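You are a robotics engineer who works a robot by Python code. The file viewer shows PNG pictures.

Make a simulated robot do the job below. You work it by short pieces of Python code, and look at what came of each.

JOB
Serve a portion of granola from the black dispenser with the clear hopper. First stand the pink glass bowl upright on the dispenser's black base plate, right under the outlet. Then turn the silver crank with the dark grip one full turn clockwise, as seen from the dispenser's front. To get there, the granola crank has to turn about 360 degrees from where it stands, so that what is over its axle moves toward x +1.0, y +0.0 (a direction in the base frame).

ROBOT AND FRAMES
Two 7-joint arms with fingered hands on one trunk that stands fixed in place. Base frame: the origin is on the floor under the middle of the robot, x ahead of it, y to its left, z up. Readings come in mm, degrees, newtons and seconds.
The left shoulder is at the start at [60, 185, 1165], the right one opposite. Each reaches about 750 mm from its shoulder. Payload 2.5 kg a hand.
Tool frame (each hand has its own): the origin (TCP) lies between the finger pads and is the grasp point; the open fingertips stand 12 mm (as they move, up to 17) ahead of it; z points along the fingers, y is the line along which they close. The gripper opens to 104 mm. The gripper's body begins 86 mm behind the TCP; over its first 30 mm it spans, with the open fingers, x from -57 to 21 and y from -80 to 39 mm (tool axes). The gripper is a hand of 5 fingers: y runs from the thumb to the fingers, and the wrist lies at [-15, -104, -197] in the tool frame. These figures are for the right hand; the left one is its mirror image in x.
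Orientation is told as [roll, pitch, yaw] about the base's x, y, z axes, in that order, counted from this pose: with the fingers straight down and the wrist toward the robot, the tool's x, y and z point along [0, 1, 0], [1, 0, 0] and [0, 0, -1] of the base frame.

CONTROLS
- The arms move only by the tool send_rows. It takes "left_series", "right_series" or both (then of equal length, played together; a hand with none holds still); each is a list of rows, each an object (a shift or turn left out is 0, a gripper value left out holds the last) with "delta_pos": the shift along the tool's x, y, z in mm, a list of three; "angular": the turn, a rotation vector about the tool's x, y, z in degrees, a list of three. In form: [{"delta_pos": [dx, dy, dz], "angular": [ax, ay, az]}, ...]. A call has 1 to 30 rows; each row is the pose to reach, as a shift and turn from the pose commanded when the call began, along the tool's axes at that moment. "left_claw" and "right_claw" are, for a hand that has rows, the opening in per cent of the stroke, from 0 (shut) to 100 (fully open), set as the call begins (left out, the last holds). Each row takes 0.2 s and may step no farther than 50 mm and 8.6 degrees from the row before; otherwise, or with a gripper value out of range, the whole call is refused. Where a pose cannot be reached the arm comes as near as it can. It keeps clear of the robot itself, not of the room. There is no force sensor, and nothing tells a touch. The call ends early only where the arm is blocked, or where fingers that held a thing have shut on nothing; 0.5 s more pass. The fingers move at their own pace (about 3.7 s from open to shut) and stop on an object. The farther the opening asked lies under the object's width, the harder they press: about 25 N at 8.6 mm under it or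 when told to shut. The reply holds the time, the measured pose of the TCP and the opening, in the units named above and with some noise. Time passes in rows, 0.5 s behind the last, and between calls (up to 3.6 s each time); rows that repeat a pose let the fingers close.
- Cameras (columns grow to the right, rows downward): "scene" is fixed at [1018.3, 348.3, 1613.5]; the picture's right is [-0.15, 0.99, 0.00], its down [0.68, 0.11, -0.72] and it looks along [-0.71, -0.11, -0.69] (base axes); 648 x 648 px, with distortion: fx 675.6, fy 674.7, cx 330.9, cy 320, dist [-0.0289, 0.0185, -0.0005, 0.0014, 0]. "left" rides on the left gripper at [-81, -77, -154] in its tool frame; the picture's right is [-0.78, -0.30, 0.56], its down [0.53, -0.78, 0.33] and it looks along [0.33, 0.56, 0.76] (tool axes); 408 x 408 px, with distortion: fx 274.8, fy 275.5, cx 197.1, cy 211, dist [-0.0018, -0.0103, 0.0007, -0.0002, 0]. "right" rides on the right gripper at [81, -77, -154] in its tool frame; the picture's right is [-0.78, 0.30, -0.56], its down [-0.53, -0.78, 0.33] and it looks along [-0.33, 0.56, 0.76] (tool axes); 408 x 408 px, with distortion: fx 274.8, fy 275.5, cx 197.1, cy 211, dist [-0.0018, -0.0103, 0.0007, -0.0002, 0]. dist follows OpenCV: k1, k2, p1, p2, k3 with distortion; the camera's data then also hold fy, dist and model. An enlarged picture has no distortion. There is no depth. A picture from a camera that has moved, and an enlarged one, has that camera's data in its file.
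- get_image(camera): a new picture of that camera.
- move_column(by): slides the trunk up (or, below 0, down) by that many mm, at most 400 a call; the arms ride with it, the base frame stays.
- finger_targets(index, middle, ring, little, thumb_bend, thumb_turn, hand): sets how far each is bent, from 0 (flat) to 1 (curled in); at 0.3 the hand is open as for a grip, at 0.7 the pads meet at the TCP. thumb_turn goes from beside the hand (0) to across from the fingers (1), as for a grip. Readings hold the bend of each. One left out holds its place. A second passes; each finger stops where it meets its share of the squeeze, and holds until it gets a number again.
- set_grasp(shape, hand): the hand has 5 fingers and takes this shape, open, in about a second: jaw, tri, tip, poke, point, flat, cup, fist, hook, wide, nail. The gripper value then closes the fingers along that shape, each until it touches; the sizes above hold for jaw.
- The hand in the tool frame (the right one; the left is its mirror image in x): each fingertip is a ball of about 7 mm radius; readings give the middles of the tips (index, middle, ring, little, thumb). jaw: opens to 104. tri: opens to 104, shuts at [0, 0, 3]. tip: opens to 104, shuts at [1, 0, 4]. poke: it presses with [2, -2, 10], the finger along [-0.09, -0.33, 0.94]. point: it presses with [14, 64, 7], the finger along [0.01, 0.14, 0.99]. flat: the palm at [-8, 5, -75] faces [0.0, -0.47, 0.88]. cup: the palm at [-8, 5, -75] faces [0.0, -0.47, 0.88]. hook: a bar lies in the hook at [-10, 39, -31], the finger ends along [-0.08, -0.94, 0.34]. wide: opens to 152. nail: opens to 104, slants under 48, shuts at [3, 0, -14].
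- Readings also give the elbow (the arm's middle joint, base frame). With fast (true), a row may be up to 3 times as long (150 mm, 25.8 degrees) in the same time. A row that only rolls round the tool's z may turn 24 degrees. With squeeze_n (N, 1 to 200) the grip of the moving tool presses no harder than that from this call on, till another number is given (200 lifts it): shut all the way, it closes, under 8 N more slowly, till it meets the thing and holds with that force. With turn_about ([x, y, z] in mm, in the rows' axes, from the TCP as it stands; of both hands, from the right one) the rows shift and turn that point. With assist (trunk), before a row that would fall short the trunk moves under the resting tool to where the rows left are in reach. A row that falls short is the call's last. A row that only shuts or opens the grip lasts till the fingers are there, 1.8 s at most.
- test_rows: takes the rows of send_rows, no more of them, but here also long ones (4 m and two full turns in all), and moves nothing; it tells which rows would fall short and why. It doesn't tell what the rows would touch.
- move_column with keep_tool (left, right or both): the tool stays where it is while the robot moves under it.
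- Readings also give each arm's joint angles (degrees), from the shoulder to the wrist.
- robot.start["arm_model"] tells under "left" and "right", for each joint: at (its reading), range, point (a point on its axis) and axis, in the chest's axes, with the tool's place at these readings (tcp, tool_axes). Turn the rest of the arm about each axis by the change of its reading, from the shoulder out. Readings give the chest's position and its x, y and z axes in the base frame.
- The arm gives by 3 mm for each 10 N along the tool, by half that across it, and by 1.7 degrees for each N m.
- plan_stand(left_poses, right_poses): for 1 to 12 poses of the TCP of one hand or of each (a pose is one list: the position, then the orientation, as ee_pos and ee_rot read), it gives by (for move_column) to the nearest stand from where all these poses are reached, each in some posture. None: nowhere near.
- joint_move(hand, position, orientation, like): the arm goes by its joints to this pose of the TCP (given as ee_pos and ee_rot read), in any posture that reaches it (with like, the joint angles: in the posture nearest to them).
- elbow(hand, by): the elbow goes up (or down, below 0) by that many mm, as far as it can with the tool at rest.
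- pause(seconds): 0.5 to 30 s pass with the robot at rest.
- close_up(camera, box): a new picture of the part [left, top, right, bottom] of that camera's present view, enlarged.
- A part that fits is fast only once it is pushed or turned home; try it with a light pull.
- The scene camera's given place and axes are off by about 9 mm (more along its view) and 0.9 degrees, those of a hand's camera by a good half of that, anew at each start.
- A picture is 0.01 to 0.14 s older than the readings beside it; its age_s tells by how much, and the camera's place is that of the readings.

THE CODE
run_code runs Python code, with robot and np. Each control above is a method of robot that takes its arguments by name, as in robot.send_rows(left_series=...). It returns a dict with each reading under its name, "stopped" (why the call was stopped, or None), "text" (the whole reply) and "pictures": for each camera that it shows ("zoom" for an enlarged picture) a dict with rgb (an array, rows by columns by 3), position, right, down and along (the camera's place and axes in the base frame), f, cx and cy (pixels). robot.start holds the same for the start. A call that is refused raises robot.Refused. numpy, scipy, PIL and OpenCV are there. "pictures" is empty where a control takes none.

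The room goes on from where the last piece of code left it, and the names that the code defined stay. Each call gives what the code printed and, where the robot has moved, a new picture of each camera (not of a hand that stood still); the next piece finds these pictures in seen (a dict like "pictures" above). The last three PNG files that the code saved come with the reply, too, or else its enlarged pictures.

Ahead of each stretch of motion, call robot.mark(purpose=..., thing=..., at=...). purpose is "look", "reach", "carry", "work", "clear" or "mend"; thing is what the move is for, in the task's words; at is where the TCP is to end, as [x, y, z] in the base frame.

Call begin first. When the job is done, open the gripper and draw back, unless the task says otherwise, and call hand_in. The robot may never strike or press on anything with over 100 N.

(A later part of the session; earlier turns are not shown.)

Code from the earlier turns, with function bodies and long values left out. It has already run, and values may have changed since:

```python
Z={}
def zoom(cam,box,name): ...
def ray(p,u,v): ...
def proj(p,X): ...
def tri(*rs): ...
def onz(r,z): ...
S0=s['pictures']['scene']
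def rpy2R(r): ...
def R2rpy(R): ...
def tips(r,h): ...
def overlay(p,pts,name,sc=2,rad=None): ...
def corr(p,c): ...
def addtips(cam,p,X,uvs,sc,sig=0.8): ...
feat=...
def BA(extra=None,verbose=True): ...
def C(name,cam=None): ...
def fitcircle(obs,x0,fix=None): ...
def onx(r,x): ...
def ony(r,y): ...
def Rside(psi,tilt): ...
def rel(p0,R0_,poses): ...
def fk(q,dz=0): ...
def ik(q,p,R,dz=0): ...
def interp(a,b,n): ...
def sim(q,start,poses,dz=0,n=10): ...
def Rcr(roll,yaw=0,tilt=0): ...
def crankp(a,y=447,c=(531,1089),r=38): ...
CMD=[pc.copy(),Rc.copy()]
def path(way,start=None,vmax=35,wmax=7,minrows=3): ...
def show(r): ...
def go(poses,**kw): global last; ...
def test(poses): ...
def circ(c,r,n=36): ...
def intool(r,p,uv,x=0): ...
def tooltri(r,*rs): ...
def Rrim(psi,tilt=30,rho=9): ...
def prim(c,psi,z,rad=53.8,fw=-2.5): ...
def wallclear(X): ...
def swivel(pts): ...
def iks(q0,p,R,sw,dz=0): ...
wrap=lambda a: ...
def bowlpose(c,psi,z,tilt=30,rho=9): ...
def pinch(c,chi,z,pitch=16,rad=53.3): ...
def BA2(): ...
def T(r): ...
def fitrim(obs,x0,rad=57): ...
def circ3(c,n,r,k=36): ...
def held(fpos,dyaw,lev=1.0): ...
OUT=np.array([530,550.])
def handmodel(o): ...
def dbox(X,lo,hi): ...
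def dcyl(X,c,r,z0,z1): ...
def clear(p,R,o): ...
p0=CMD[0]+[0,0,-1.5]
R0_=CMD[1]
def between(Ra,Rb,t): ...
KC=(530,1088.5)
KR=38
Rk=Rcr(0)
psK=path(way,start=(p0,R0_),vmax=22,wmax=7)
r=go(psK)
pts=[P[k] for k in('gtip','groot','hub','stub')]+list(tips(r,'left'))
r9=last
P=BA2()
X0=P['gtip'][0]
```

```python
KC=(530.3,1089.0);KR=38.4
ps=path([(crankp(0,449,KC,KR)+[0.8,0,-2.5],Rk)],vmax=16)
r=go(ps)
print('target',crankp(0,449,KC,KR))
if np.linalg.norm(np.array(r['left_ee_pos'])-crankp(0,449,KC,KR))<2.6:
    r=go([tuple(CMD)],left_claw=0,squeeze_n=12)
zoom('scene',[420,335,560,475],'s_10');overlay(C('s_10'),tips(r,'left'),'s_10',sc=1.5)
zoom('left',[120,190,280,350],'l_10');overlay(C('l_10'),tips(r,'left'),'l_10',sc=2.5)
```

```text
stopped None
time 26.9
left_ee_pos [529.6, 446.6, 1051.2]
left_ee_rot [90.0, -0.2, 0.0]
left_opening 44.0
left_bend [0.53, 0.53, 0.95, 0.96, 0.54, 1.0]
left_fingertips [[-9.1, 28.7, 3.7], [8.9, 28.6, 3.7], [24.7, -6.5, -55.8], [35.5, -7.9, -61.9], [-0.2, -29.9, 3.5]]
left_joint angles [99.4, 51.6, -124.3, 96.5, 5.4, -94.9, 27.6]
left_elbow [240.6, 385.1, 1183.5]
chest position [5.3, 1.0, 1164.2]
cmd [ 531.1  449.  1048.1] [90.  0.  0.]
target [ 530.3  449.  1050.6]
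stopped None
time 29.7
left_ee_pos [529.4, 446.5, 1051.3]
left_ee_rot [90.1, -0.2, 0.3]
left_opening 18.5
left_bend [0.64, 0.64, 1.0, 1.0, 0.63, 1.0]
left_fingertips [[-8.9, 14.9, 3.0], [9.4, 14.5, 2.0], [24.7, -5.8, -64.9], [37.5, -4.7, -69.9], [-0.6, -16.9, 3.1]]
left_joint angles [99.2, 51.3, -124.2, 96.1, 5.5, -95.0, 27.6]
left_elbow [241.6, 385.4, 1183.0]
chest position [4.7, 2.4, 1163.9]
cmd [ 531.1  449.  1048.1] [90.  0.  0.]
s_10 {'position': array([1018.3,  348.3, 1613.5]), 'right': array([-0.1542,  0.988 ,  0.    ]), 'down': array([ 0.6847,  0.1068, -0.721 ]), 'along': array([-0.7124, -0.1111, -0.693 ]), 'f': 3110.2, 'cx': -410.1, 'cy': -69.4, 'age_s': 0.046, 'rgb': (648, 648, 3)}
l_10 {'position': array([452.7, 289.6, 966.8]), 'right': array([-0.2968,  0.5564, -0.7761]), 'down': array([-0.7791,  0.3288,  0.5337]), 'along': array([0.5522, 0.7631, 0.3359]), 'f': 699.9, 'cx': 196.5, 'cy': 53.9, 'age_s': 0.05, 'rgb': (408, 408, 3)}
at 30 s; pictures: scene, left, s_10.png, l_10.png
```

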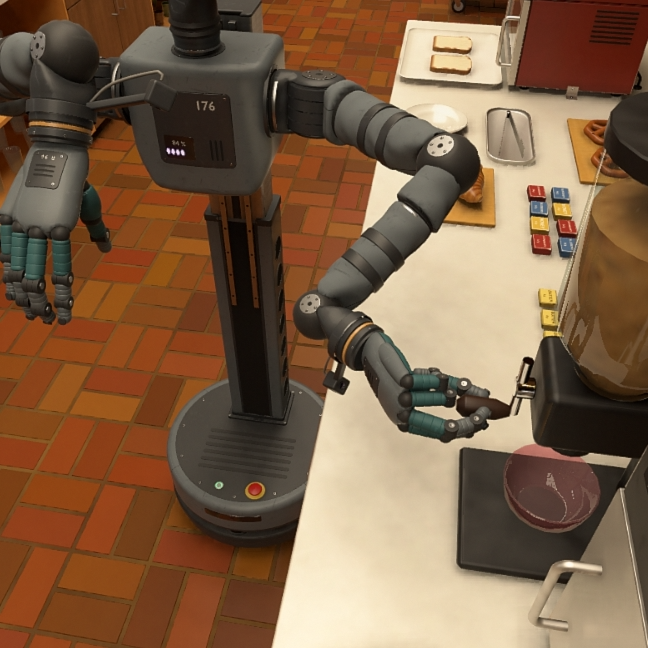

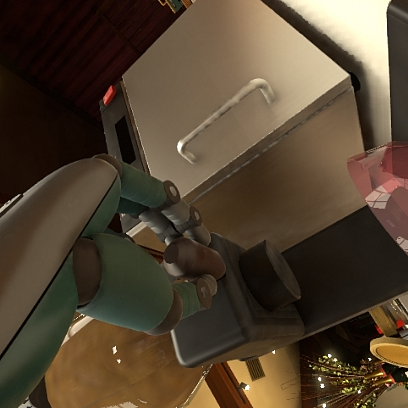

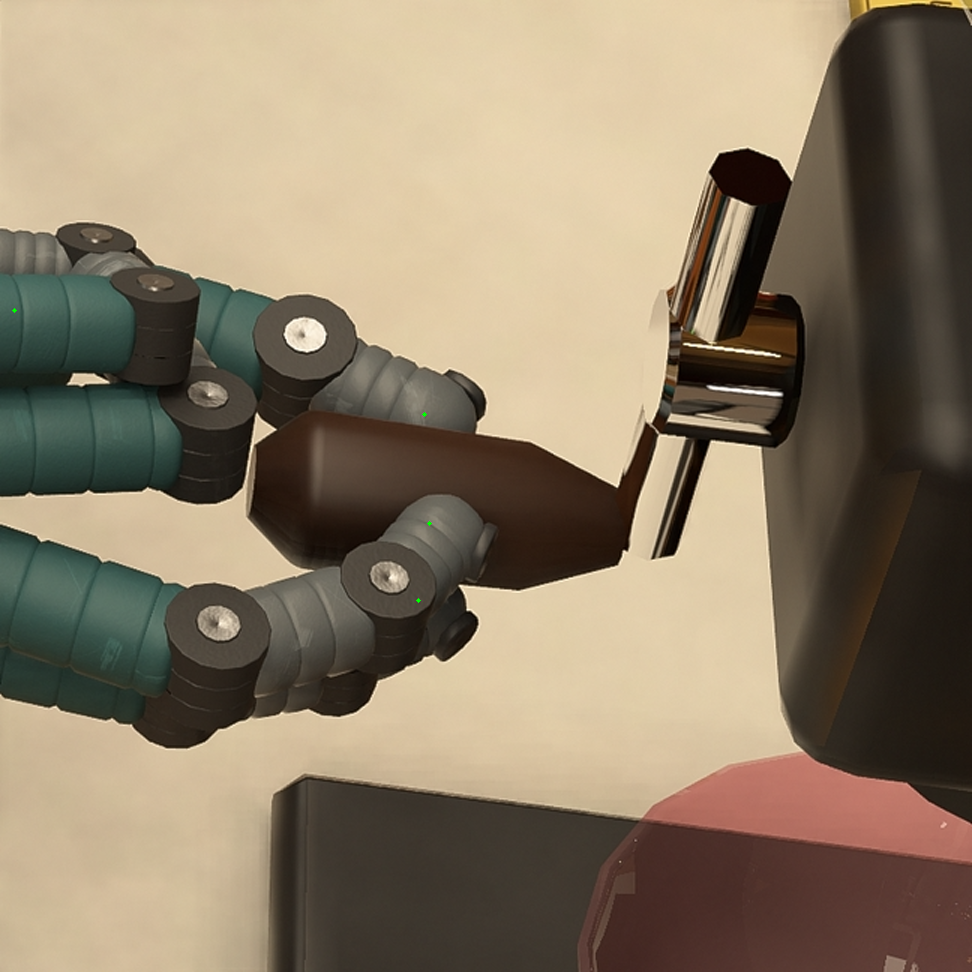

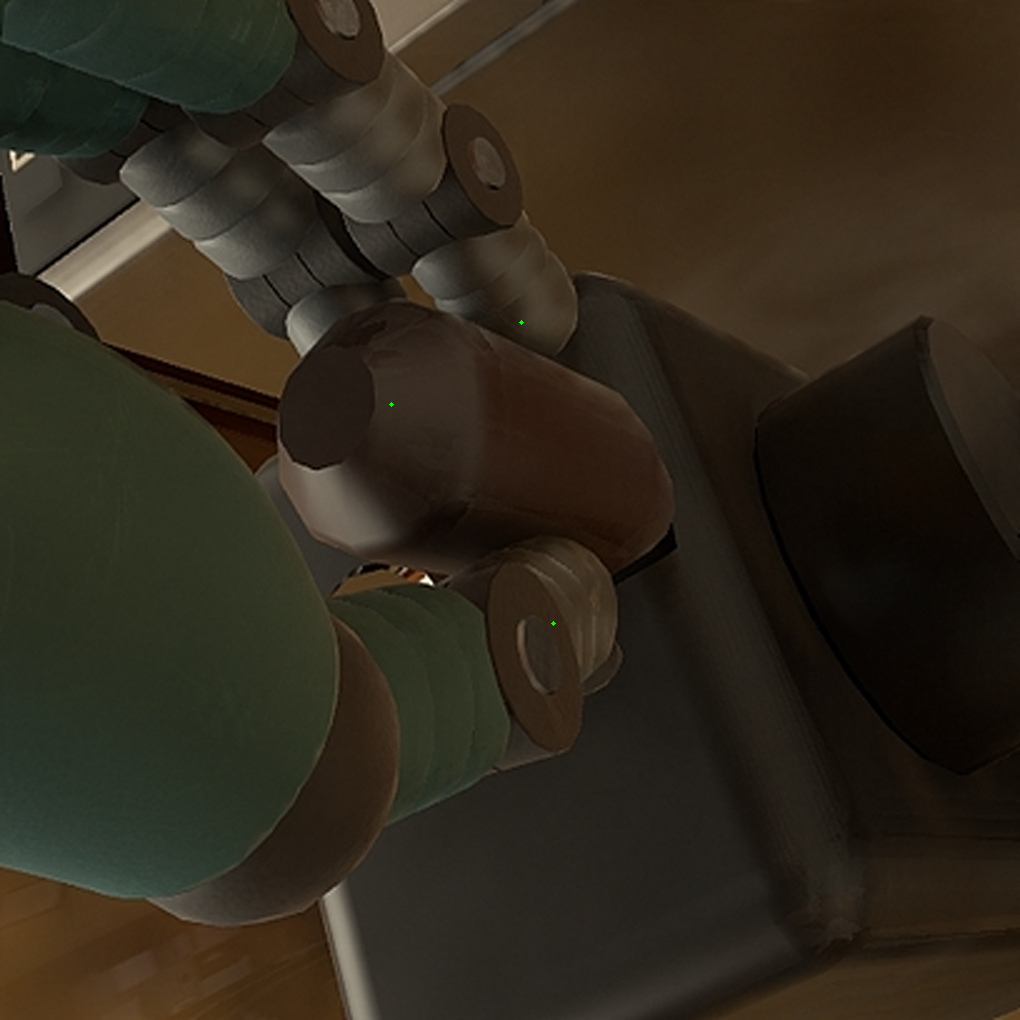

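```python
OFF=np.array([0.8,0,-2.5])
def arc(angles): return [(crankp(a,449,KC,KR)+OFF,Rk) for a in angles]
robot.mark(purpose='work',thing='silver crank with the dark grip',at=crankp(360,449,KC,KR).tolist())
r=go(arc([5,14,26,38,50,62,74,84,90]))
def look(n,a):
    st=np.array([KC[0],484.8,KC[1]]);st=st-(crankp(a,484.8,KC,40.7)-st)
    zoom('scene',[420,300,590,470],f's_{n}');overlay(C(f's_{n}'),list(tips(last,'left'))+[st,crankp(a,422.5,KC,KR),crankp(a,480,KC,KR)],f's_{n}',sc=1.5)
    zoom('left',[120,190,280,350],f'l_{n}');overlay(C(f'l_{n}'),tips(last,'left'),f'l_{n}',sc=2.5)
look(11,90)
```

```text
stopped None
time 32.0
left_ee_pos [495.1, 445.3, 1088.2]
left_ee_rot [90.1, -0.2, -0.2]
left_opening 12.5
left_bend [0.7, 0.71, 1.0, 1.0, 0.65, 1.0]
left_fingertips [[-7.6, 9.6, 3.5], [9.0, 7.7, 1.1], [25.1, -4.2, -65.2], [36.7, -5.7, -70.5], [-2.0, -1.0, -2.8]]
left_joint angles [105.7, 59.7, -122.9, 109.4, 4.4, -99.5, 21.3]
left_elbow [207.2, 410.4, 1194.9]
chest position [4.8, 1.5, 1163.3]
cmd [ 492.7  449.  1086.5] [90.  0.  0.]
s_11 {'position': array([1018.3,  348.3, 1613.5]), 'right': array([-0.1542,  0.988 ,  0.    ]), 'down': array([ 0.6847,  0.1068, -0.721 ]), 'along': array([-0.7124, -0.1111, -0.693 ]), 'f': 2561.2, 'cx': -337.9, 'cy': 75.9, 'age_s': 0.048, 'rgb': (648, 648, 3)}
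l_11 {'position': array([ 417.3,  291.2, 1006.2]), 'right': array([-0.2902,  0.5587, -0.7769]), 'down': array([-0.779 ,  0.3338,  0.531 ]), 'along': array([0.5559, 0.7593, 0.3383]), 'f': 699.9, 'cx': 196.5, 'cy': 53.9, 'age_s': 0.028, 'rgb': (408, 408, 3)}
at 33 s; pictures: scene, left, s_11.png, l_11.png
```

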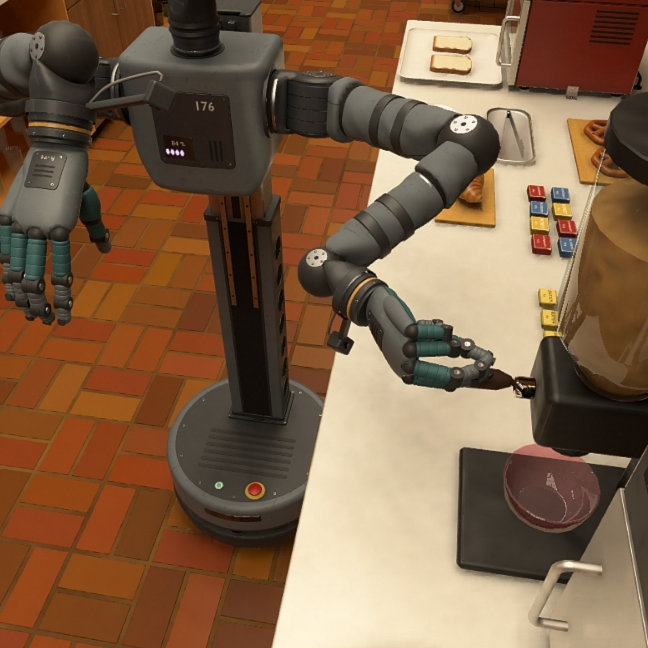

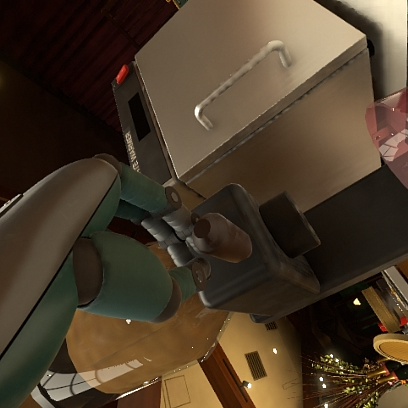

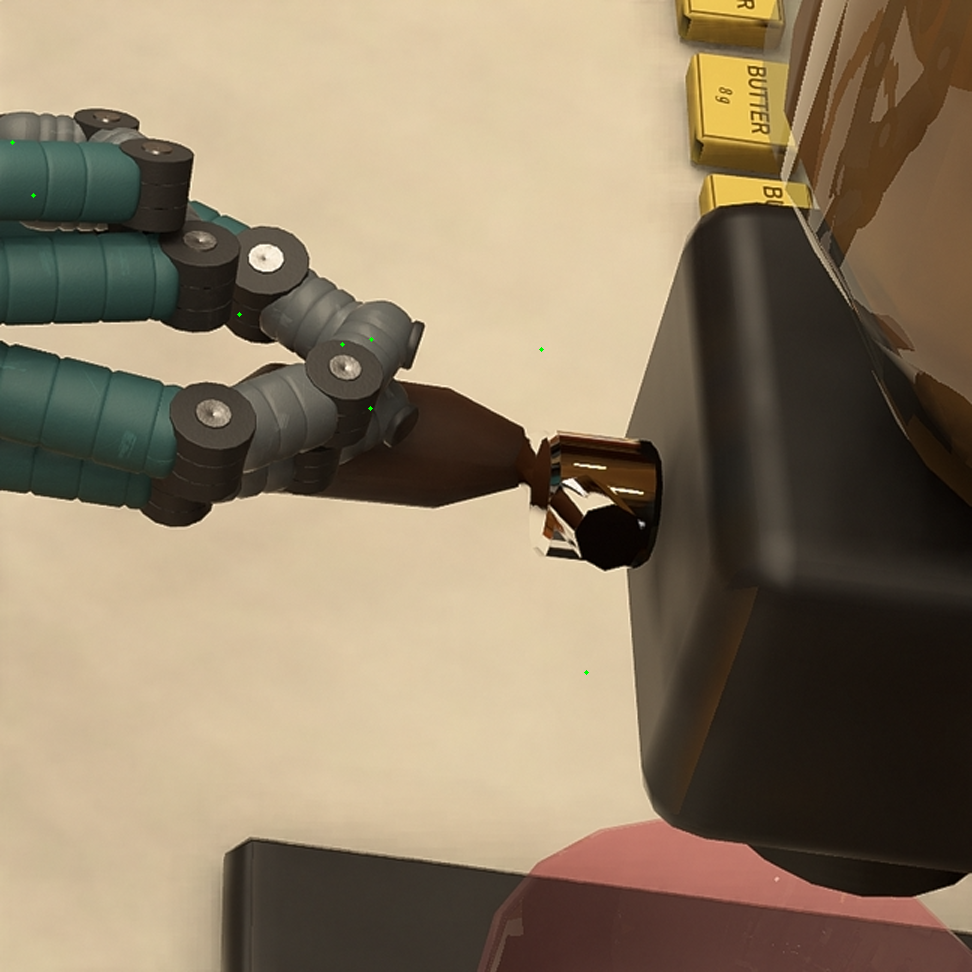

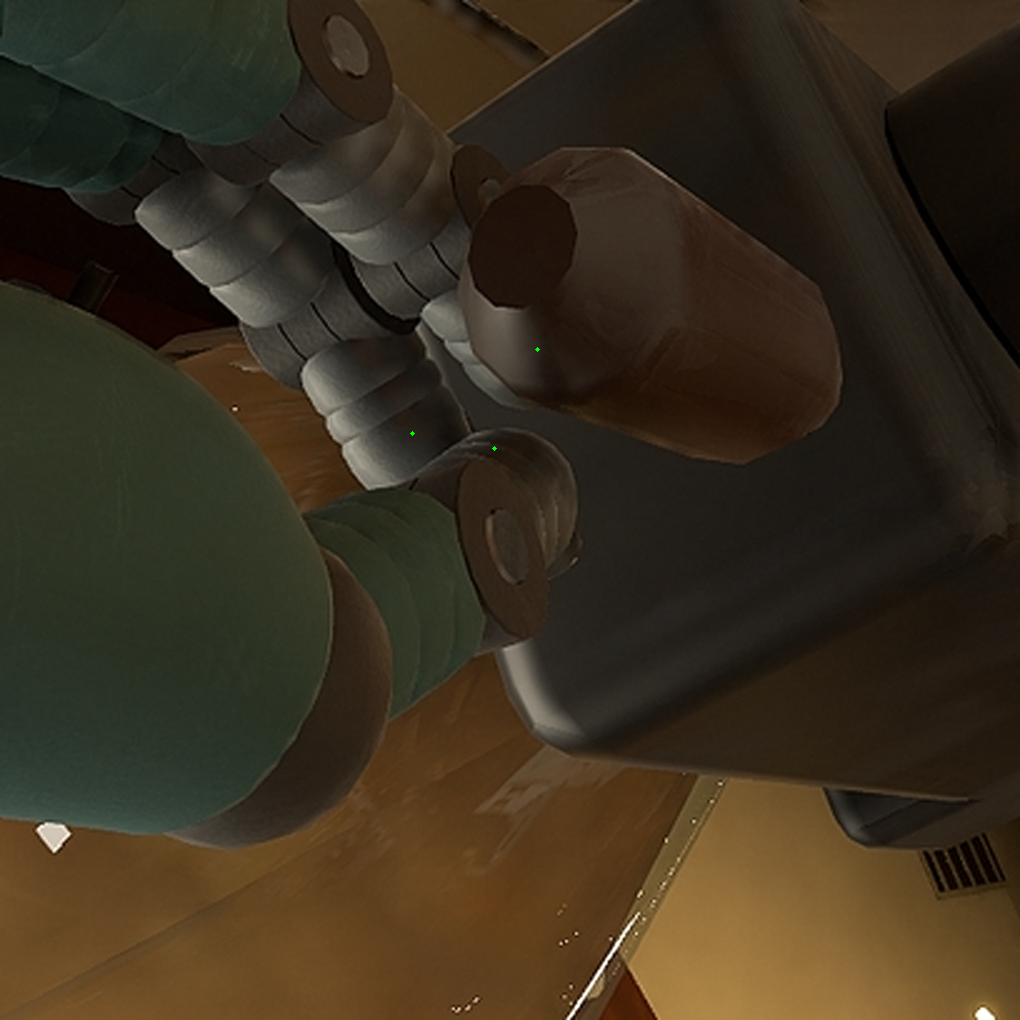

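```python
r11=last
def ang(X): return np.degrees(np.arctan2(-(X[0]-KC[0]),-(X[2]-KC[1])))%360, np.hypot(X[0]-KC[0],X[2]-KC[1])
X=ony(ray(C('l_11'),523/2.5-.5,246/2.5-.5),422.5);print(X,ang(X))
X=ony(ray(C('l_10'),327/2.5-.5,407/2.5-.5),422.5);print(X,ang(X))
def stubang(name,uv):
    A=np.arange(0,360,.5);E=[np.linalg.norm(proj(C(name),crankp(a+180,484.3,KC,40.7))[0]-uv) for a in A];i=np.argmin(E);return A[i],E[i]
print(stubang('s_11',np.array([610,537])/1.5-.5),stubang('s_9',np.array([777,248])/1.5-.5))
print('ip',tooltri(r11,ray(C('s_11'),265/1.5-.5,258/1.5-.5),ray(C('l_11'),505/2.5-.5,545/2.5-.5)))
for nm,uv,x in[('ip',(265,258),9),('mdip',(347,367),16),('mpip',(212,412),18)]: print(nm,intool(r11,C('s_11'),np.array(uv)/1.5-.5,x))
for nm,uv,x in[('ip',(505,545),-9),('idip',(488,190),-15),('ipip',(345,45),-17)]: print(nm,intool(r11,C('l_11'),np.array(uv)/2.5-.5,x))
# hopper: silhouette rays in the scene picture, distance from the outlet's axis
for uv in[(560,325),(580,240),(600,165),(605,140)]:
    o,d=ray(C(S0,'scene'),*uv);h=d[:2]/np.linalg.norm(d[:2]);v=OUT-o[:2];t=(v@h)/np.linalg.norm(d[:2]);print('hopper r',round(abs(v[0]*h[1]-v[1]*h[0]),1),(o+d*t).round(0))
```

```text
[ 500.1  422.5 1066.2] (np.float64(52.94840387389174), np.float64(37.84019027436297))
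[ 532.4  422.5 1052.5] (np.float64(356.7071605996351), np.float64(36.56036104854546))
(np.float64(50.5), np.float64(0.8041029550319361)) (np.float64(359.0), np.float64(1.1248008943790369))
ip (array([ -4.7, -19.9, -17.6]), [3.8, 3.8])
ip [  9.  -11.1 -19.3]
mdip [16.  22.6 -4.7]
mpip [ 18.   40.1 -29.4]
ip [ -9.  -18.6 -20.4]
idip [-15.   21.  -10.5]
ipip [-17.   27.9 -34.2]
hopper r 45.0 [ 517.  507. 1172.]
hopper r 51.3 [ 516.  501. 1273.]
hopper r 54.1 [ 516.  498. 1347.]
hopper r 56.1 [ 515.  496. 1369.]
at 33 s; pictures: none, as the robot has not moved
```

```python
def Rcage(al,be):
    a,b=np.radians([al,be]);w=np.array([np.cos(b),0,np.sin(b)]);u=np.array([0,1.,0])
    z=np.cos(a)*u+np.sin(a)*w;x=-np.sin(a)*u+np.cos(a)*w
    return np.stack([x,np.cross(z,x),z],1),w
def cage(a,al,be,h=13,K=(0,3,-42),yk=445):
    R,w=Rcage(al,be);t=np.array([-np.cos(np.radians(a)),0,np.sin(np.radians(a))])
    return (crankp(a,yk,KC,KR)+w*h*(t@w)-R@np.array(K)+[0.5,0,-1.5],R)
_hm=handmodel
def handmodel(o):
    h=o/2+7;S=list(_hm(o))
    for a,b,r in[((27,h,0),(28,25+h*.45,-36),9),((42,h,-14),(45,20+h*.45,-48),8)]:
        for t in np.linspace(0,1,4):S.append([*(np.array(a)*(1-t)+np.array(b)*t),r])
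    return np.array(S)
print(Rcage(0,90)[0].round(2),Rk.round(2))
for al,be in((75,50),(75,35),(75,20),(65,40)):
    print('---',al,be)
    ps=[cage(a,al,be) for a in(51,90,135,180,225,270,315,368)]
    sim(np.array(last['left_joint angles']),tuple(CMD),ps)
    cl=[clear(p,R,0) for p,R in ps];print({k:min(c[k] for c in cl) for k in('body','hop','out','bowl','top')})
    S=handmodel(0);p,R=ps[0];print('front y',((p+S[:,:3]@R.T)[:,1]+S[:,3])[S[:,2]>-125].max())
    print(test(ps).split('\n')[0])
```

```text
[[ 0.  1.  0.]
 [ 0.  0.  1.]
 [ 1. -0.  0.]] [[0. 1. 0.]
 [0. 0. 1.]
 [1. 0. 0.]]
--- 75 50
[ 526.  456. 1098.] q [ 108.   79. -143.  101.  -53.  -57.  -21.] e0.000 elb [ 125.  448. 1170.] wr [ 326.  390. 1022.] cam [ 358.  494. 1018.]
[ 523.  456. 1128.] q [ 115.   84. -142.  105.  -51.  -50.  -28.] e0.000 elb [ 103.  452. 1168.] wr [ 323.  390. 1052.] cam [ 355.  494. 1048.]
[ 536.  456. 1158.] q [ 121.   83. -142.  104.  -45.  -45.  -32.] e0.000 elb [ 105.  452. 1174.] wr [ 336.  390. 1082.] cam [ 368.  494. 1077.]
[ 560.  456. 1165.] q [ 120.   77. -141.   99.  -43.  -46.  -29.] e0.000 elb [ 130.  445. 1188.] wr [ 360.  390. 1089.] cam [ 392.  494. 1085.]
[ 581.  456. 1147.] q [ 114.   70. -141.   92.  -44.  -49.  -22.] e0.000 elb [ 160.  435. 1192.] wr [ 381.  390. 1071.] cam [ 413.  494. 1066.]
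[ 587.  456. 1113.] q [ 106.   66. -141.   88.  -46.  -54.  -16.] e0.000 elb [ 180.  427. 1184.] wr [ 387.  390. 1037.] cam [ 419.  494. 1032.]
[ 573.  456. 1083.] q [ 101.   66. -142.   88.  -49.  -59.  -13.] e0.000 elb [ 182.  427. 1173.] wr [ 373.  390. 1008.] cam [ 405.  494. 1003.]
[ 545.  456. 1077.] q [ 101.   72. -142.   94.  -52.  -61.  -16.] e0.000 elb [ 157.  437. 1169.] wr [ 345.  390. 1001.] cam [377. 494. 997.]
{'body': 22, 'hop': 7, 'out': 53, 'bowl': 75, 'top': 109}
front y 473.87426363992597
every row is in reach
--- 75 35
[ 532.  456. 1089.] q [ 118.   87. -141.  107.  -32.  -37.  -47.] e0.000 elb [  91.  454. 1165.] wr [ 319.  390. 1067.] cam [ 349.  494. 1054.]
[ 530.  456. 1118.] q [ 125.   90. -140.  109.  -22.  -33.  -60.] e0.000 elb [  78.  455. 1159.] wr [ 317.  390. 1096.] cam [ 347.  494. 1083.]
[ 546.  456. 1148.] q [ 129.   87. -139.  107.  -12.  -32.  -68.] e0.000 elb [  89.  454. 1170.] wr [ 333.  390. 1126.] cam [ 362.  494. 1113.]
[ 571.  456. 1158.] q [ 128.   80. -138.  101.  -11.  -31.  -62.] e0.000 elb [ 115.  449. 1189.] wr [ 358.  390. 1136.] cam [ 388.  494. 1123.]
[ 591.  456. 1142.] q [ 121.   75. -138.   96.  -18.  -32.  -51.] e0.000 elb [ 140.  442. 1197.] wr [ 379.  390. 1120.] cam [ 408.  494. 1107.]
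[ 595.  456. 1109.] q [ 114.   72. -137.   93.  -27.  -35.  -41.] e0.000 elb [ 152.  438. 1190.] wr [ 382.  390. 1087.] cam [ 411.  494. 1075.]
[ 579.  456. 1079.] q [ 109.   74. -137.   95.  -34.  -39.  -36.] e0.000 elb [ 147.  441. 1180.] wr [ 366.  390. 1057.] cam [ 396.  494. 1044.]
[ 549.  456. 1070.] q [ 109.   80. -137.  101.  -37.  -40.  -38.] e0.000 elb [ 119.  449. 1171.] wr [ 336.  390. 1048.] cam [ 366.  494. 1035.]
{'body': 22, 'hop': 8, 'out': 52, 'bowl': 79, 'top': 138}
front y 473.87426363992597
every row is in reach
--- 75 20
[ 534.  456. 1079.] q [ 127.   90. -139.  109.   12.  -32.  -92.] e0.000 elb [  80.  455. 1162.] wr [ 323.  390. 1113.] cam [ 348.  494. 1093.]
[ 534.  456. 1106.] q [ 132.   91. -137.  110.   23.  -34. -104.] e0.000 elb [  76.  455. 1160.] wr [ 323.  390. 1140.] cam [ 348.  494. 1120.]
[ 552.  456. 1135.] q [ 135.   86. -136.  106.   31.  -34. -108.] e0.000 elb [  93.  453. 1178.] wr [ 341.  390. 1170.] cam [ 366.  494. 1150.]
[ 579.  456. 1147.] q [ 133.   78. -136.   99.   33.  -32. -104.] e0.000 elb [ 120.  447. 1201.] wr [ 368.  390. 1181.] cam [ 394.  494. 1161.]
[ 600.  456. 1133.] q [ 127.   73. -135.   94.   28.  -28.  -96.] e0.000 elb [ 141.  439. 1209.] wr [ 389.  390. 1167.] cam [ 414.  494. 1148.]
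[ 602.  456. 1103.] q [ 120.   73. -134.   93.   17.  -27.  -86.] e0.000 elb [ 148.  439. 1200.] wr [ 391.  390. 1137.] cam [ 416.  494. 1117.]
[ 584.  456. 1073.] q [ 115.   76. -132.   97.    7.  -28.  -79.] e0.000 elb [ 135.  444. 1186.] wr [ 373.  390. 1107.] cam [ 398.  494. 1087.]
[ 552.  456. 1062.] q [ 116.   84. -133.  104.    4.  -30.  -81.] e0.000 elb [ 104.  452. 1172.] wr [ 341.  390. 1097.] cam [ 366.  494. 1077.]
{'body': 22, 'hop': 10, 'out': 51, 'bowl': 87, 'top': 147}
front y 473.87426363992597
every row is in reach
--- 65 40
[ 528.  463. 1090.] q [ 114.   81. -141.  108.  -28.  -52.  -40.] e0.000 elb [ 116.  450. 1174.] wr [ 329.  366. 1059.] cam [ 346.  471. 1038.]
[ 526.  463. 1120.] q [ 121.   84. -140.  111.  -22.  -48.  -48.] e0.000 elb [ 101.  452. 1172.] wr [ 327.  366. 1089.] cam [ 343.  471. 1067.]
[ 541.  463. 1150.] q [ 126.   82. -139.  109.  -15.  -46.  -54.] e0.000 elb [ 109.  451. 1182.] wr [ 342.  366. 1119.] cam [ 358.  471. 1097.]
[ 566.  463. 1159.] q [ 125.   76. -139.  103.  -12.  -45.  -51.] e0.000 elb [ 133.  444. 1198.] wr [ 366.  366. 1128.] cam [ 383.  471. 1106.]
[ 586.  463. 1142.] q [ 119.   70. -139.   97.  -16.  -46.  -43.] e0.000 elb [ 158.  434. 1203.] wr [ 387.  366. 1111.] cam [ 403.  471. 1089.]
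[ 590.  463. 1109.] q [ 112.   67. -139.   94.  -21.  -48.  -35.] e0.000 elb [ 173.  429. 1196.] wr [ 391.  366. 1078.] cam [ 407.  471. 1056.]
[ 575.  463. 1079.] q [ 108.   69. -139.   95.  -27.  -52.  -31.] e0.000 elb [ 170.  431. 1185.] wr [ 376.  366. 1048.] cam [ 393.  471. 1026.]
[ 546.  463. 1071.] q [ 108.   75. -139.  102.  -30.  -54.  -33.] e0.000 elb [ 145.  442. 1177.] wr [ 347.  366. 1040.] cam [ 363.  471. 1018.]
{'body': 15, 'hop': 0, 'out': 45, 'bowl': 81, 'top': 136}
front y 480.76828407462466
every row is in reach
at 33 s; pictures: scene
```

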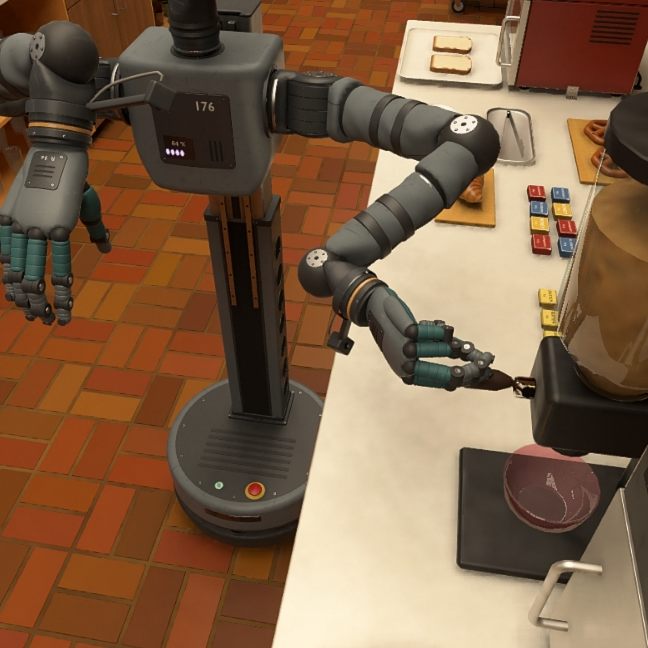

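```python
AL,BE=80,40
A0=51
pK,RK=cage(A0,AL,BE,yk=446)
Kw=crankp(A0,446,KC,KR)+[0.5,0,-1.5]
k0=CMD[1].T@(Kw-CMD[0]);k1=RK.T@(Kw-pK);print(k0,k1)
def knobclear(p,R,o,a):
    S=handmodel(o);X=p+S[:,:3]@R.T;c=crankp(a,0,KC,KR)
    d=np.hypot(np.maximum(np.hypot(X[:,0]-c[0],X[:,2]-c[2])-12,0),np.maximum(422-X[:,1],0))-S[:,3]
    d2=np.hypot(np.maximum(np.hypot(X[:,0]-KC[0],X[:,2]-KC[1])-42,0),np.maximum(478-X[:,1],0))-S[:,3]
    return round(d.min(),1),S[d.argmin(),:3].round(0),round(d2.min(),1)
n=14
w=np.array([min(1,(k+.8)/2.5,(n-k-.3)/2.8) for k in range(n)]);ts=np.cumsum(w)/w.sum()
psC=[]
q=np.array(last['left_joint angles'])
for i,t in enumerate(ts):
    R=between(CMD[1],RK,t);k=k0+(k1-k0)*np.array([t**1.3,t,t]);p=Kw-R@k;psC.append((p,R))
    o=max(30,104-28*.2*(i+1));q,e=ik(q,p,R)
    print(p.round(0),q.round(0),round(o),knobclear(p,R,o,A0),min(clear(p,R,o)[k] for k in('body','out','bowl','top')))
print(test(psC+[cage(a,AL,BE,yk=446) for a in range(75,380,25)]))
```

```text
[-23.16590302   8.25759508  -3.        ] [ -0.03939752   3.         -42.22343445]
[ 493.  449. 1087.] [ 105.   60. -124.  108.    3.  -98.   20.] 98 (np.float64(14.2), array([ -9.,  43., -35.]), np.float64(16.7)) 35
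[ 495.  450. 1087.] [ 105.   60. -126.  109.   -1.  -97.   17.] 93 (np.float64(11.6), array([ -9.,  42., -35.]), np.float64(17.0)) 35
[ 497.  451. 1087.] [ 105.   62. -129.  109.   -6.  -94.   13.] 87 (np.float64(8.8), array([ -9.,  41., -35.]), np.float64(16.9)) 35
[ 500.  453. 1087.] [ 105.   63. -132.  110.  -11.  -92.    9.] 82 (np.float64(6.7), array([ -9.,  40., -35.]), np.float64(16.2)) 31
[ 502.  454. 1087.] [ 105.   65. -134.  110.  -16.  -88.    4.] 76 (np.float64(5.5), array([ -9.,  38., -35.]), np.float64(15.1)) 27
[ 505.  455. 1087.] [ 105.   67. -136.  110.  -21.  -84.   -1.] 70 (np.float64(5.3), array([ -9.,  37., -35.]), np.float64(13.7)) 24
[ 508.  455. 1088.] [ 105.   70. -138.  110.  -26.  -79.   -5.] 65 (np.float64(5.4), array([ -9.,  36., -35.]), np.float64(12.1)) 23
[ 511.  456. 1089.] [ 106.   73. -139.  109.  -31.  -73.  -10.] 59 (np.float64(3.0), array([ 28.,   8., -34.]), np.float64(8.4)) 23
[ 515.  456. 1089.] [ 107.   76. -140.  108.  -36.  -67.  -15.] 54 (np.float64(0.3), array([ 28.,   8., -34.]), np.float64(6.6)) 24
[ 519.  456. 1090.] [ 109.   79. -141.  107.  -40.  -60.  -20.] 48 (np.float64(-2.0), array([ 28.,   8., -34.]), np.float64(7.5)) 26
[ 523.  455. 1091.] [ 110.   82. -141.  106.  -44.  -53.  -24.] 42 (np.float64(-4.1), array([ 28.,   8., -34.]), np.float64(6.8)) 25
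[ 527.  455. 1092.] [ 112.   84. -141.  105.  -48.  -45.  -29.] 37 (np.float64(-5.9), array([ 28.,   8., -34.]), np.float64(6.5)) 25
[ 530.  454. 1092.] [ 114.   86. -141.  104.  -50.  -40.  -31.] 31 (np.float64(-6.8), array([ 28.,   8., -34.]), np.float64(6.7)) 25
[ 531.  453. 1092.] [ 115.   86. -141.  103.  -51.  -38.  -32.] 30 (np.float64(-7.1), array([ 28.,   8., -34.]), np.float64(6.8)) 25
every row is in reach
left fingertips at the last pose, as now bent (base frame): [[551.0, 461.0, 1071.0], [550.0, 443.0, 1074.0], [495.0, 416.0, 1041.0], [492.0, 404.0, 1040.0], [543.0, 453.0, 1076.0]]
at 33 s; pictures: scene
```

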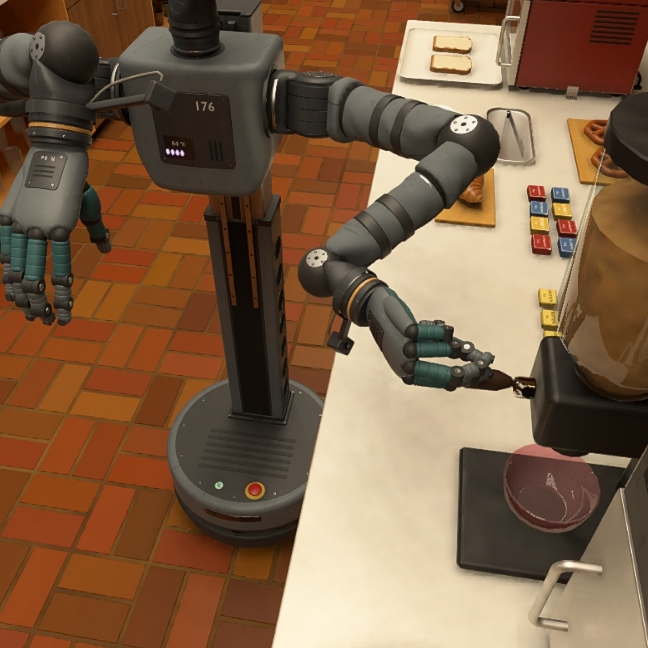

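```python
robot.mark(purpose='mend',thing='dark grip of the silver crank',at=pK.tolist())
r=robot.set_grasp(shape='jaw',hand='left');show(r)
if r['left_opening']>80 and r['left_bend'][2]<0.5:
    r=go(psC,left_claw=28)
else: last=r
look(12,A0)
zoom('left',[0,100,308,408],'l_12');overlay(C('l_12'),[crankp(A0,y,KC,KR) for y in(422.5,446,480)],'l_12',sc=2.5)
```

```text
stopped None
time 34.3
left_ee_pos [493.7, 447.8, 1087.5]
left_ee_rot [90.0, 0.0, 0.0]
left_opening 97.0
left_bend [0.32, 0.31, 0.33, 0.41, 0.34, 0.98]
left_fingertips [[-6.2, 54.9, 4.6], [11.4, 56.6, 4.7], [28.9, 55.2, 2.4], [42.2, 47.6, -14.0], [-0.9, -56.4, 1.9]]
left_joint angles [105.7, 59.8, -123.0, 109.5, 4.6, -99.6, 21.2]
left_elbow [207.7, 411.4, 1196.5]
chest position [4.6, 1.9, 1163.2]
stopped None
time 37.5
left_ee_pos [530.6, 450.9, 1092.3]
left_ee_rot [169.8, 50.2, -0.2]
left_opening 29.8
left_bend [0.59, 0.59, 0.59, 0.59, 0.58, 1.0]
left_fingertips [[-5.6, 21.1, 4.4], [10.9, 20.6, 3.7], [27.4, 21.7, -0.4], [42.1, 24.2, -12.3], [0.4, -22.6, 3.2]]
left_joint angles [98.8, 88.3, -123.8, 105.3, -49.4, -37.0, -35.9]
left_elbow [88.7, 452.4, 1158.7]
chest position [4.3, 1.4, 1167.6]
cmd [ 530.9  453.3 1092.4] [170.  50.   0.]
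s_12 {'position': array([1018.3,  348.3, 1613.5]), 'right': array([-0.1542,  0.988 ,  0.    ]), 'down': array([ 0.6847,  0.1068, -0.721 ]), 'along': array([-0.7124, -0.1111, -0.693 ]), 'f': 2561.2, 'cx': -337.9, 'cy': 75.9, 'age_s': 0.041, 'rgb': (648, 648, 3)}
l_12 {'position': array([ 352.1,  503.9, 1044.3]), 'right': array([0.1278, 0.8618, 0.491 ]), 'down': array([-0.1732, -0.468 ,  0.8666]), 'along': array([ 0.9766, -0.1959,  0.0894]), 'f': 699.9, 'cx': 196.5, 'cy': 53.9, 'age_s': 0.044, 'rgb': (408, 408, 3)}
l_12 {'position': array([ 352.1,  503.9, 1044.3]), 'right': array([0.1278, 0.8618, 0.491 ]), 'down': array([-0.1732, -0.468 ,  0.8666]), 'along': array([ 0.9766, -0.1959,  0.0894]), 'f': 360.6, 'cx': 261.6, 'cy': 146.8, 'age_s': 0.044, 'rgb': (408, 408, 3)}
at 38 s; pictures: scene, left, s_12.png, l_12.png
```

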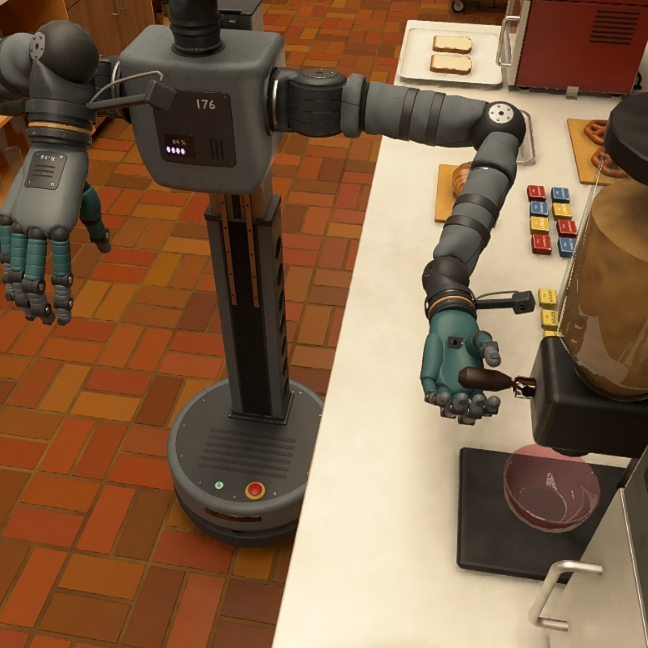

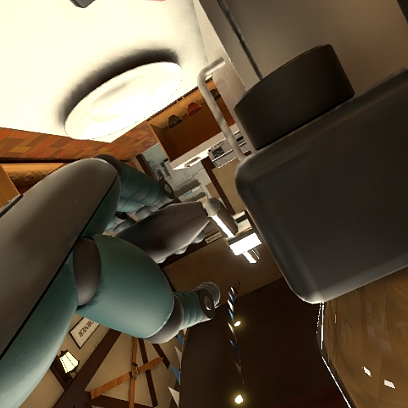

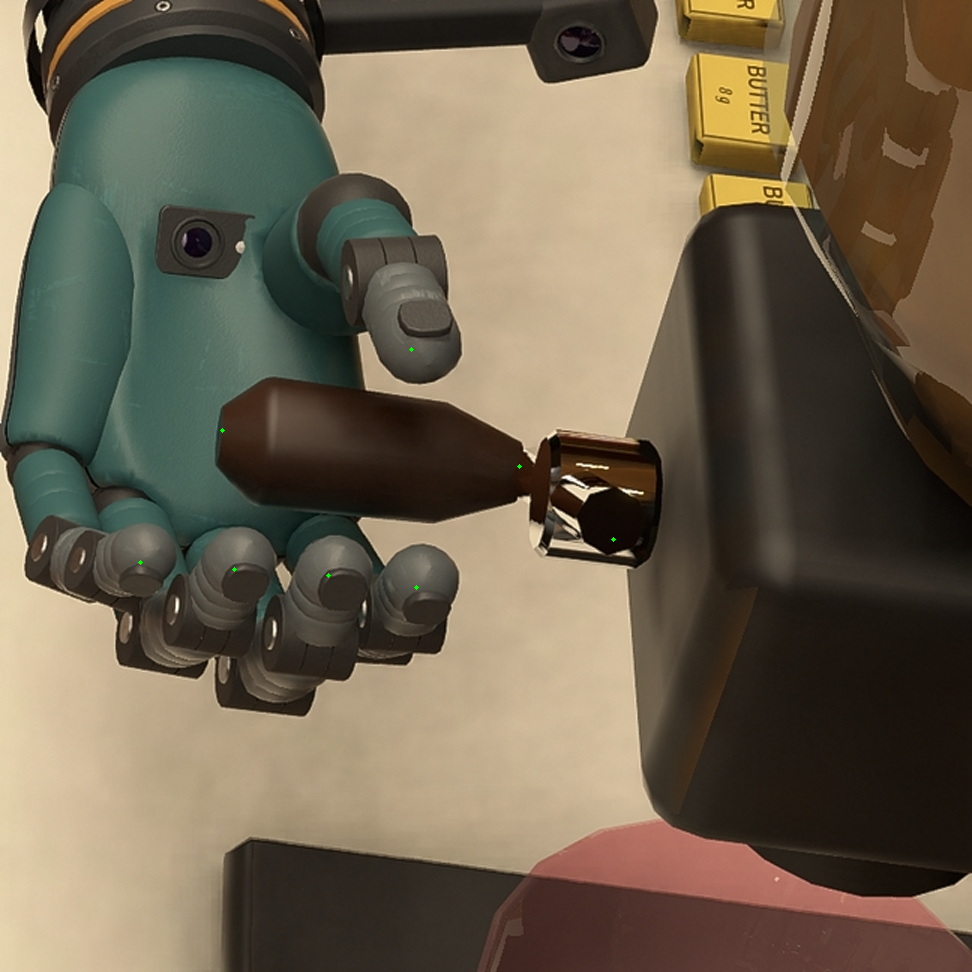

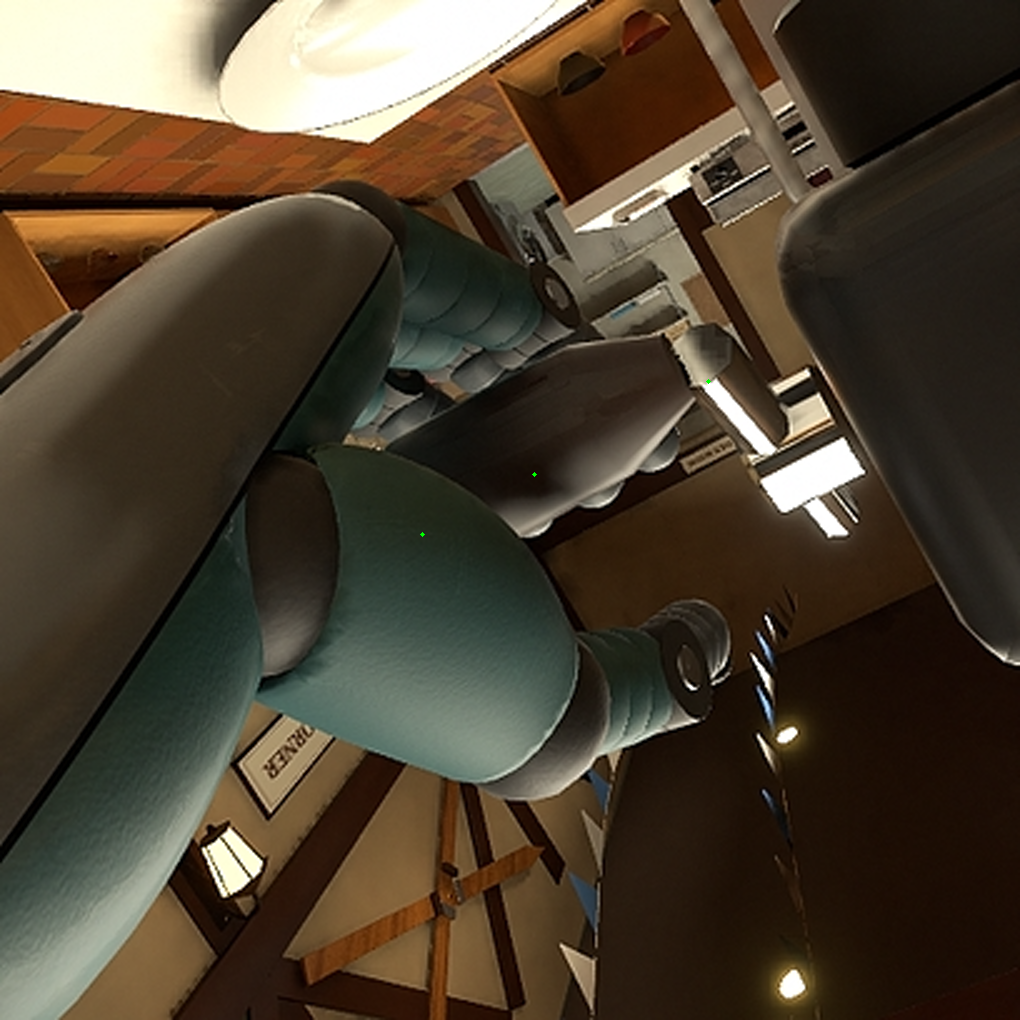

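```python
r=go([tuple(CMD)],left_claw=0,squeeze_n=20)
def carc(A): return [cage(a,AL,BE,yk=446) for a in A]
if r['left_opening']<8:
    robot.mark(purpose='work',thing='silver crank with the dark grip',at=carc([362])[0][0].tolist())
    r=go(carc([56,66,79,92,105,118,131,144,155,162]))
def look2(n,a):
    st=crankp(a+180,484.3,KC,40.7)
    zoom('scene',[420,290,600,470],f's_{n}');overlay(C(f's_{n}'),[st,crankp(a,422.5,KC,KR),crankp(a,480,KC,KR)],f's_{n}',sc=1.5)
    zoom('left',[40,100,320,380],f'l_{n}');overlay(C(f'l_{n}'),[crankp(a,y,KC,KR) for y in(422.5,446,480)],f'l_{n}',sc=2.5)
look2(13,162)
```

```text
stopped None
time 39.2
left_ee_pos [530.7, 450.7, 1092.6]
left_ee_rot [169.8, 50.1, -0.3]
left_opening 0.1
left_bend [0.7, 0.71, 0.71, 0.71, 0.7, 1.0]
left_fingertips [[-5.3, 6.1, 3.4], [11.2, 4.2, 3.8], [27.9, 3.2, 0.9], [43.2, 4.7, -12.3], [-0.1, -6.1, 4.3]]
left_joint angles [98.7, 88.3, -123.8, 105.3, -49.4, -37.2, -35.7]
left_elbow [88.7, 452.4, 1158.7]
chest position [4.4, 1.4, 1167.6]
cmd [ 530.9  453.3 1092.4] [170.  50.   0.]
stopped None
time 41.6
left_ee_pos [556.6, 453.6, 1161.3]
left_ee_rot [169.9, 50.2, -0.2]
left_opening 0.1
left_bend [0.7, 0.71, 0.71, 0.72, 0.71, 1.0]
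left_fingertips [[-6.7, 5.7, 3.8], [10.2, 0.8, 3.9], [28.3, 0.6, 0.7], [42.5, 3.4, -11.9], [-0.3, -6.2, 2.3]]
left_joint angles [104.1, 87.1, -114.5, 103.8, -28.3, -27.8, -55.5]
left_elbow [92.5, 453.3, 1169.3]
chest position [3.2, 2.9, 1167.2]
cmd [ 557.9  453.3 1160.7] [170.  50.   0.]
s_13 {'position': array([1018.3,  348.3, 1613.5]), 'right': array([-0.1542,  0.988 ,  0.    ]), 'down': array([ 0.6847,  0.1068, -0.721 ]), 'along': array([-0.7124, -0.1111, -0.693 ]), 'f': 2418.1, 'cx': -318.9, 'cy': 107.6, 'age_s': 0.026, 'rgb': (648, 648, 3)}
l_13 {'position': array([ 378.1,  505.3, 1113.2]), 'right': array([0.1268, 0.8616, 0.4916]), 'down': array([-0.1764, -0.4681,  0.8659]), 'along': array([ 0.9761, -0.1965,  0.0926]), 'f': 398.5, 'cx': 228.9, 'cy': 161.7, 'age_s': 0.029, 'rgb': (408, 408, 3)}
at 42 s; pictures: scene, left, s_13.png, l_13.png
```

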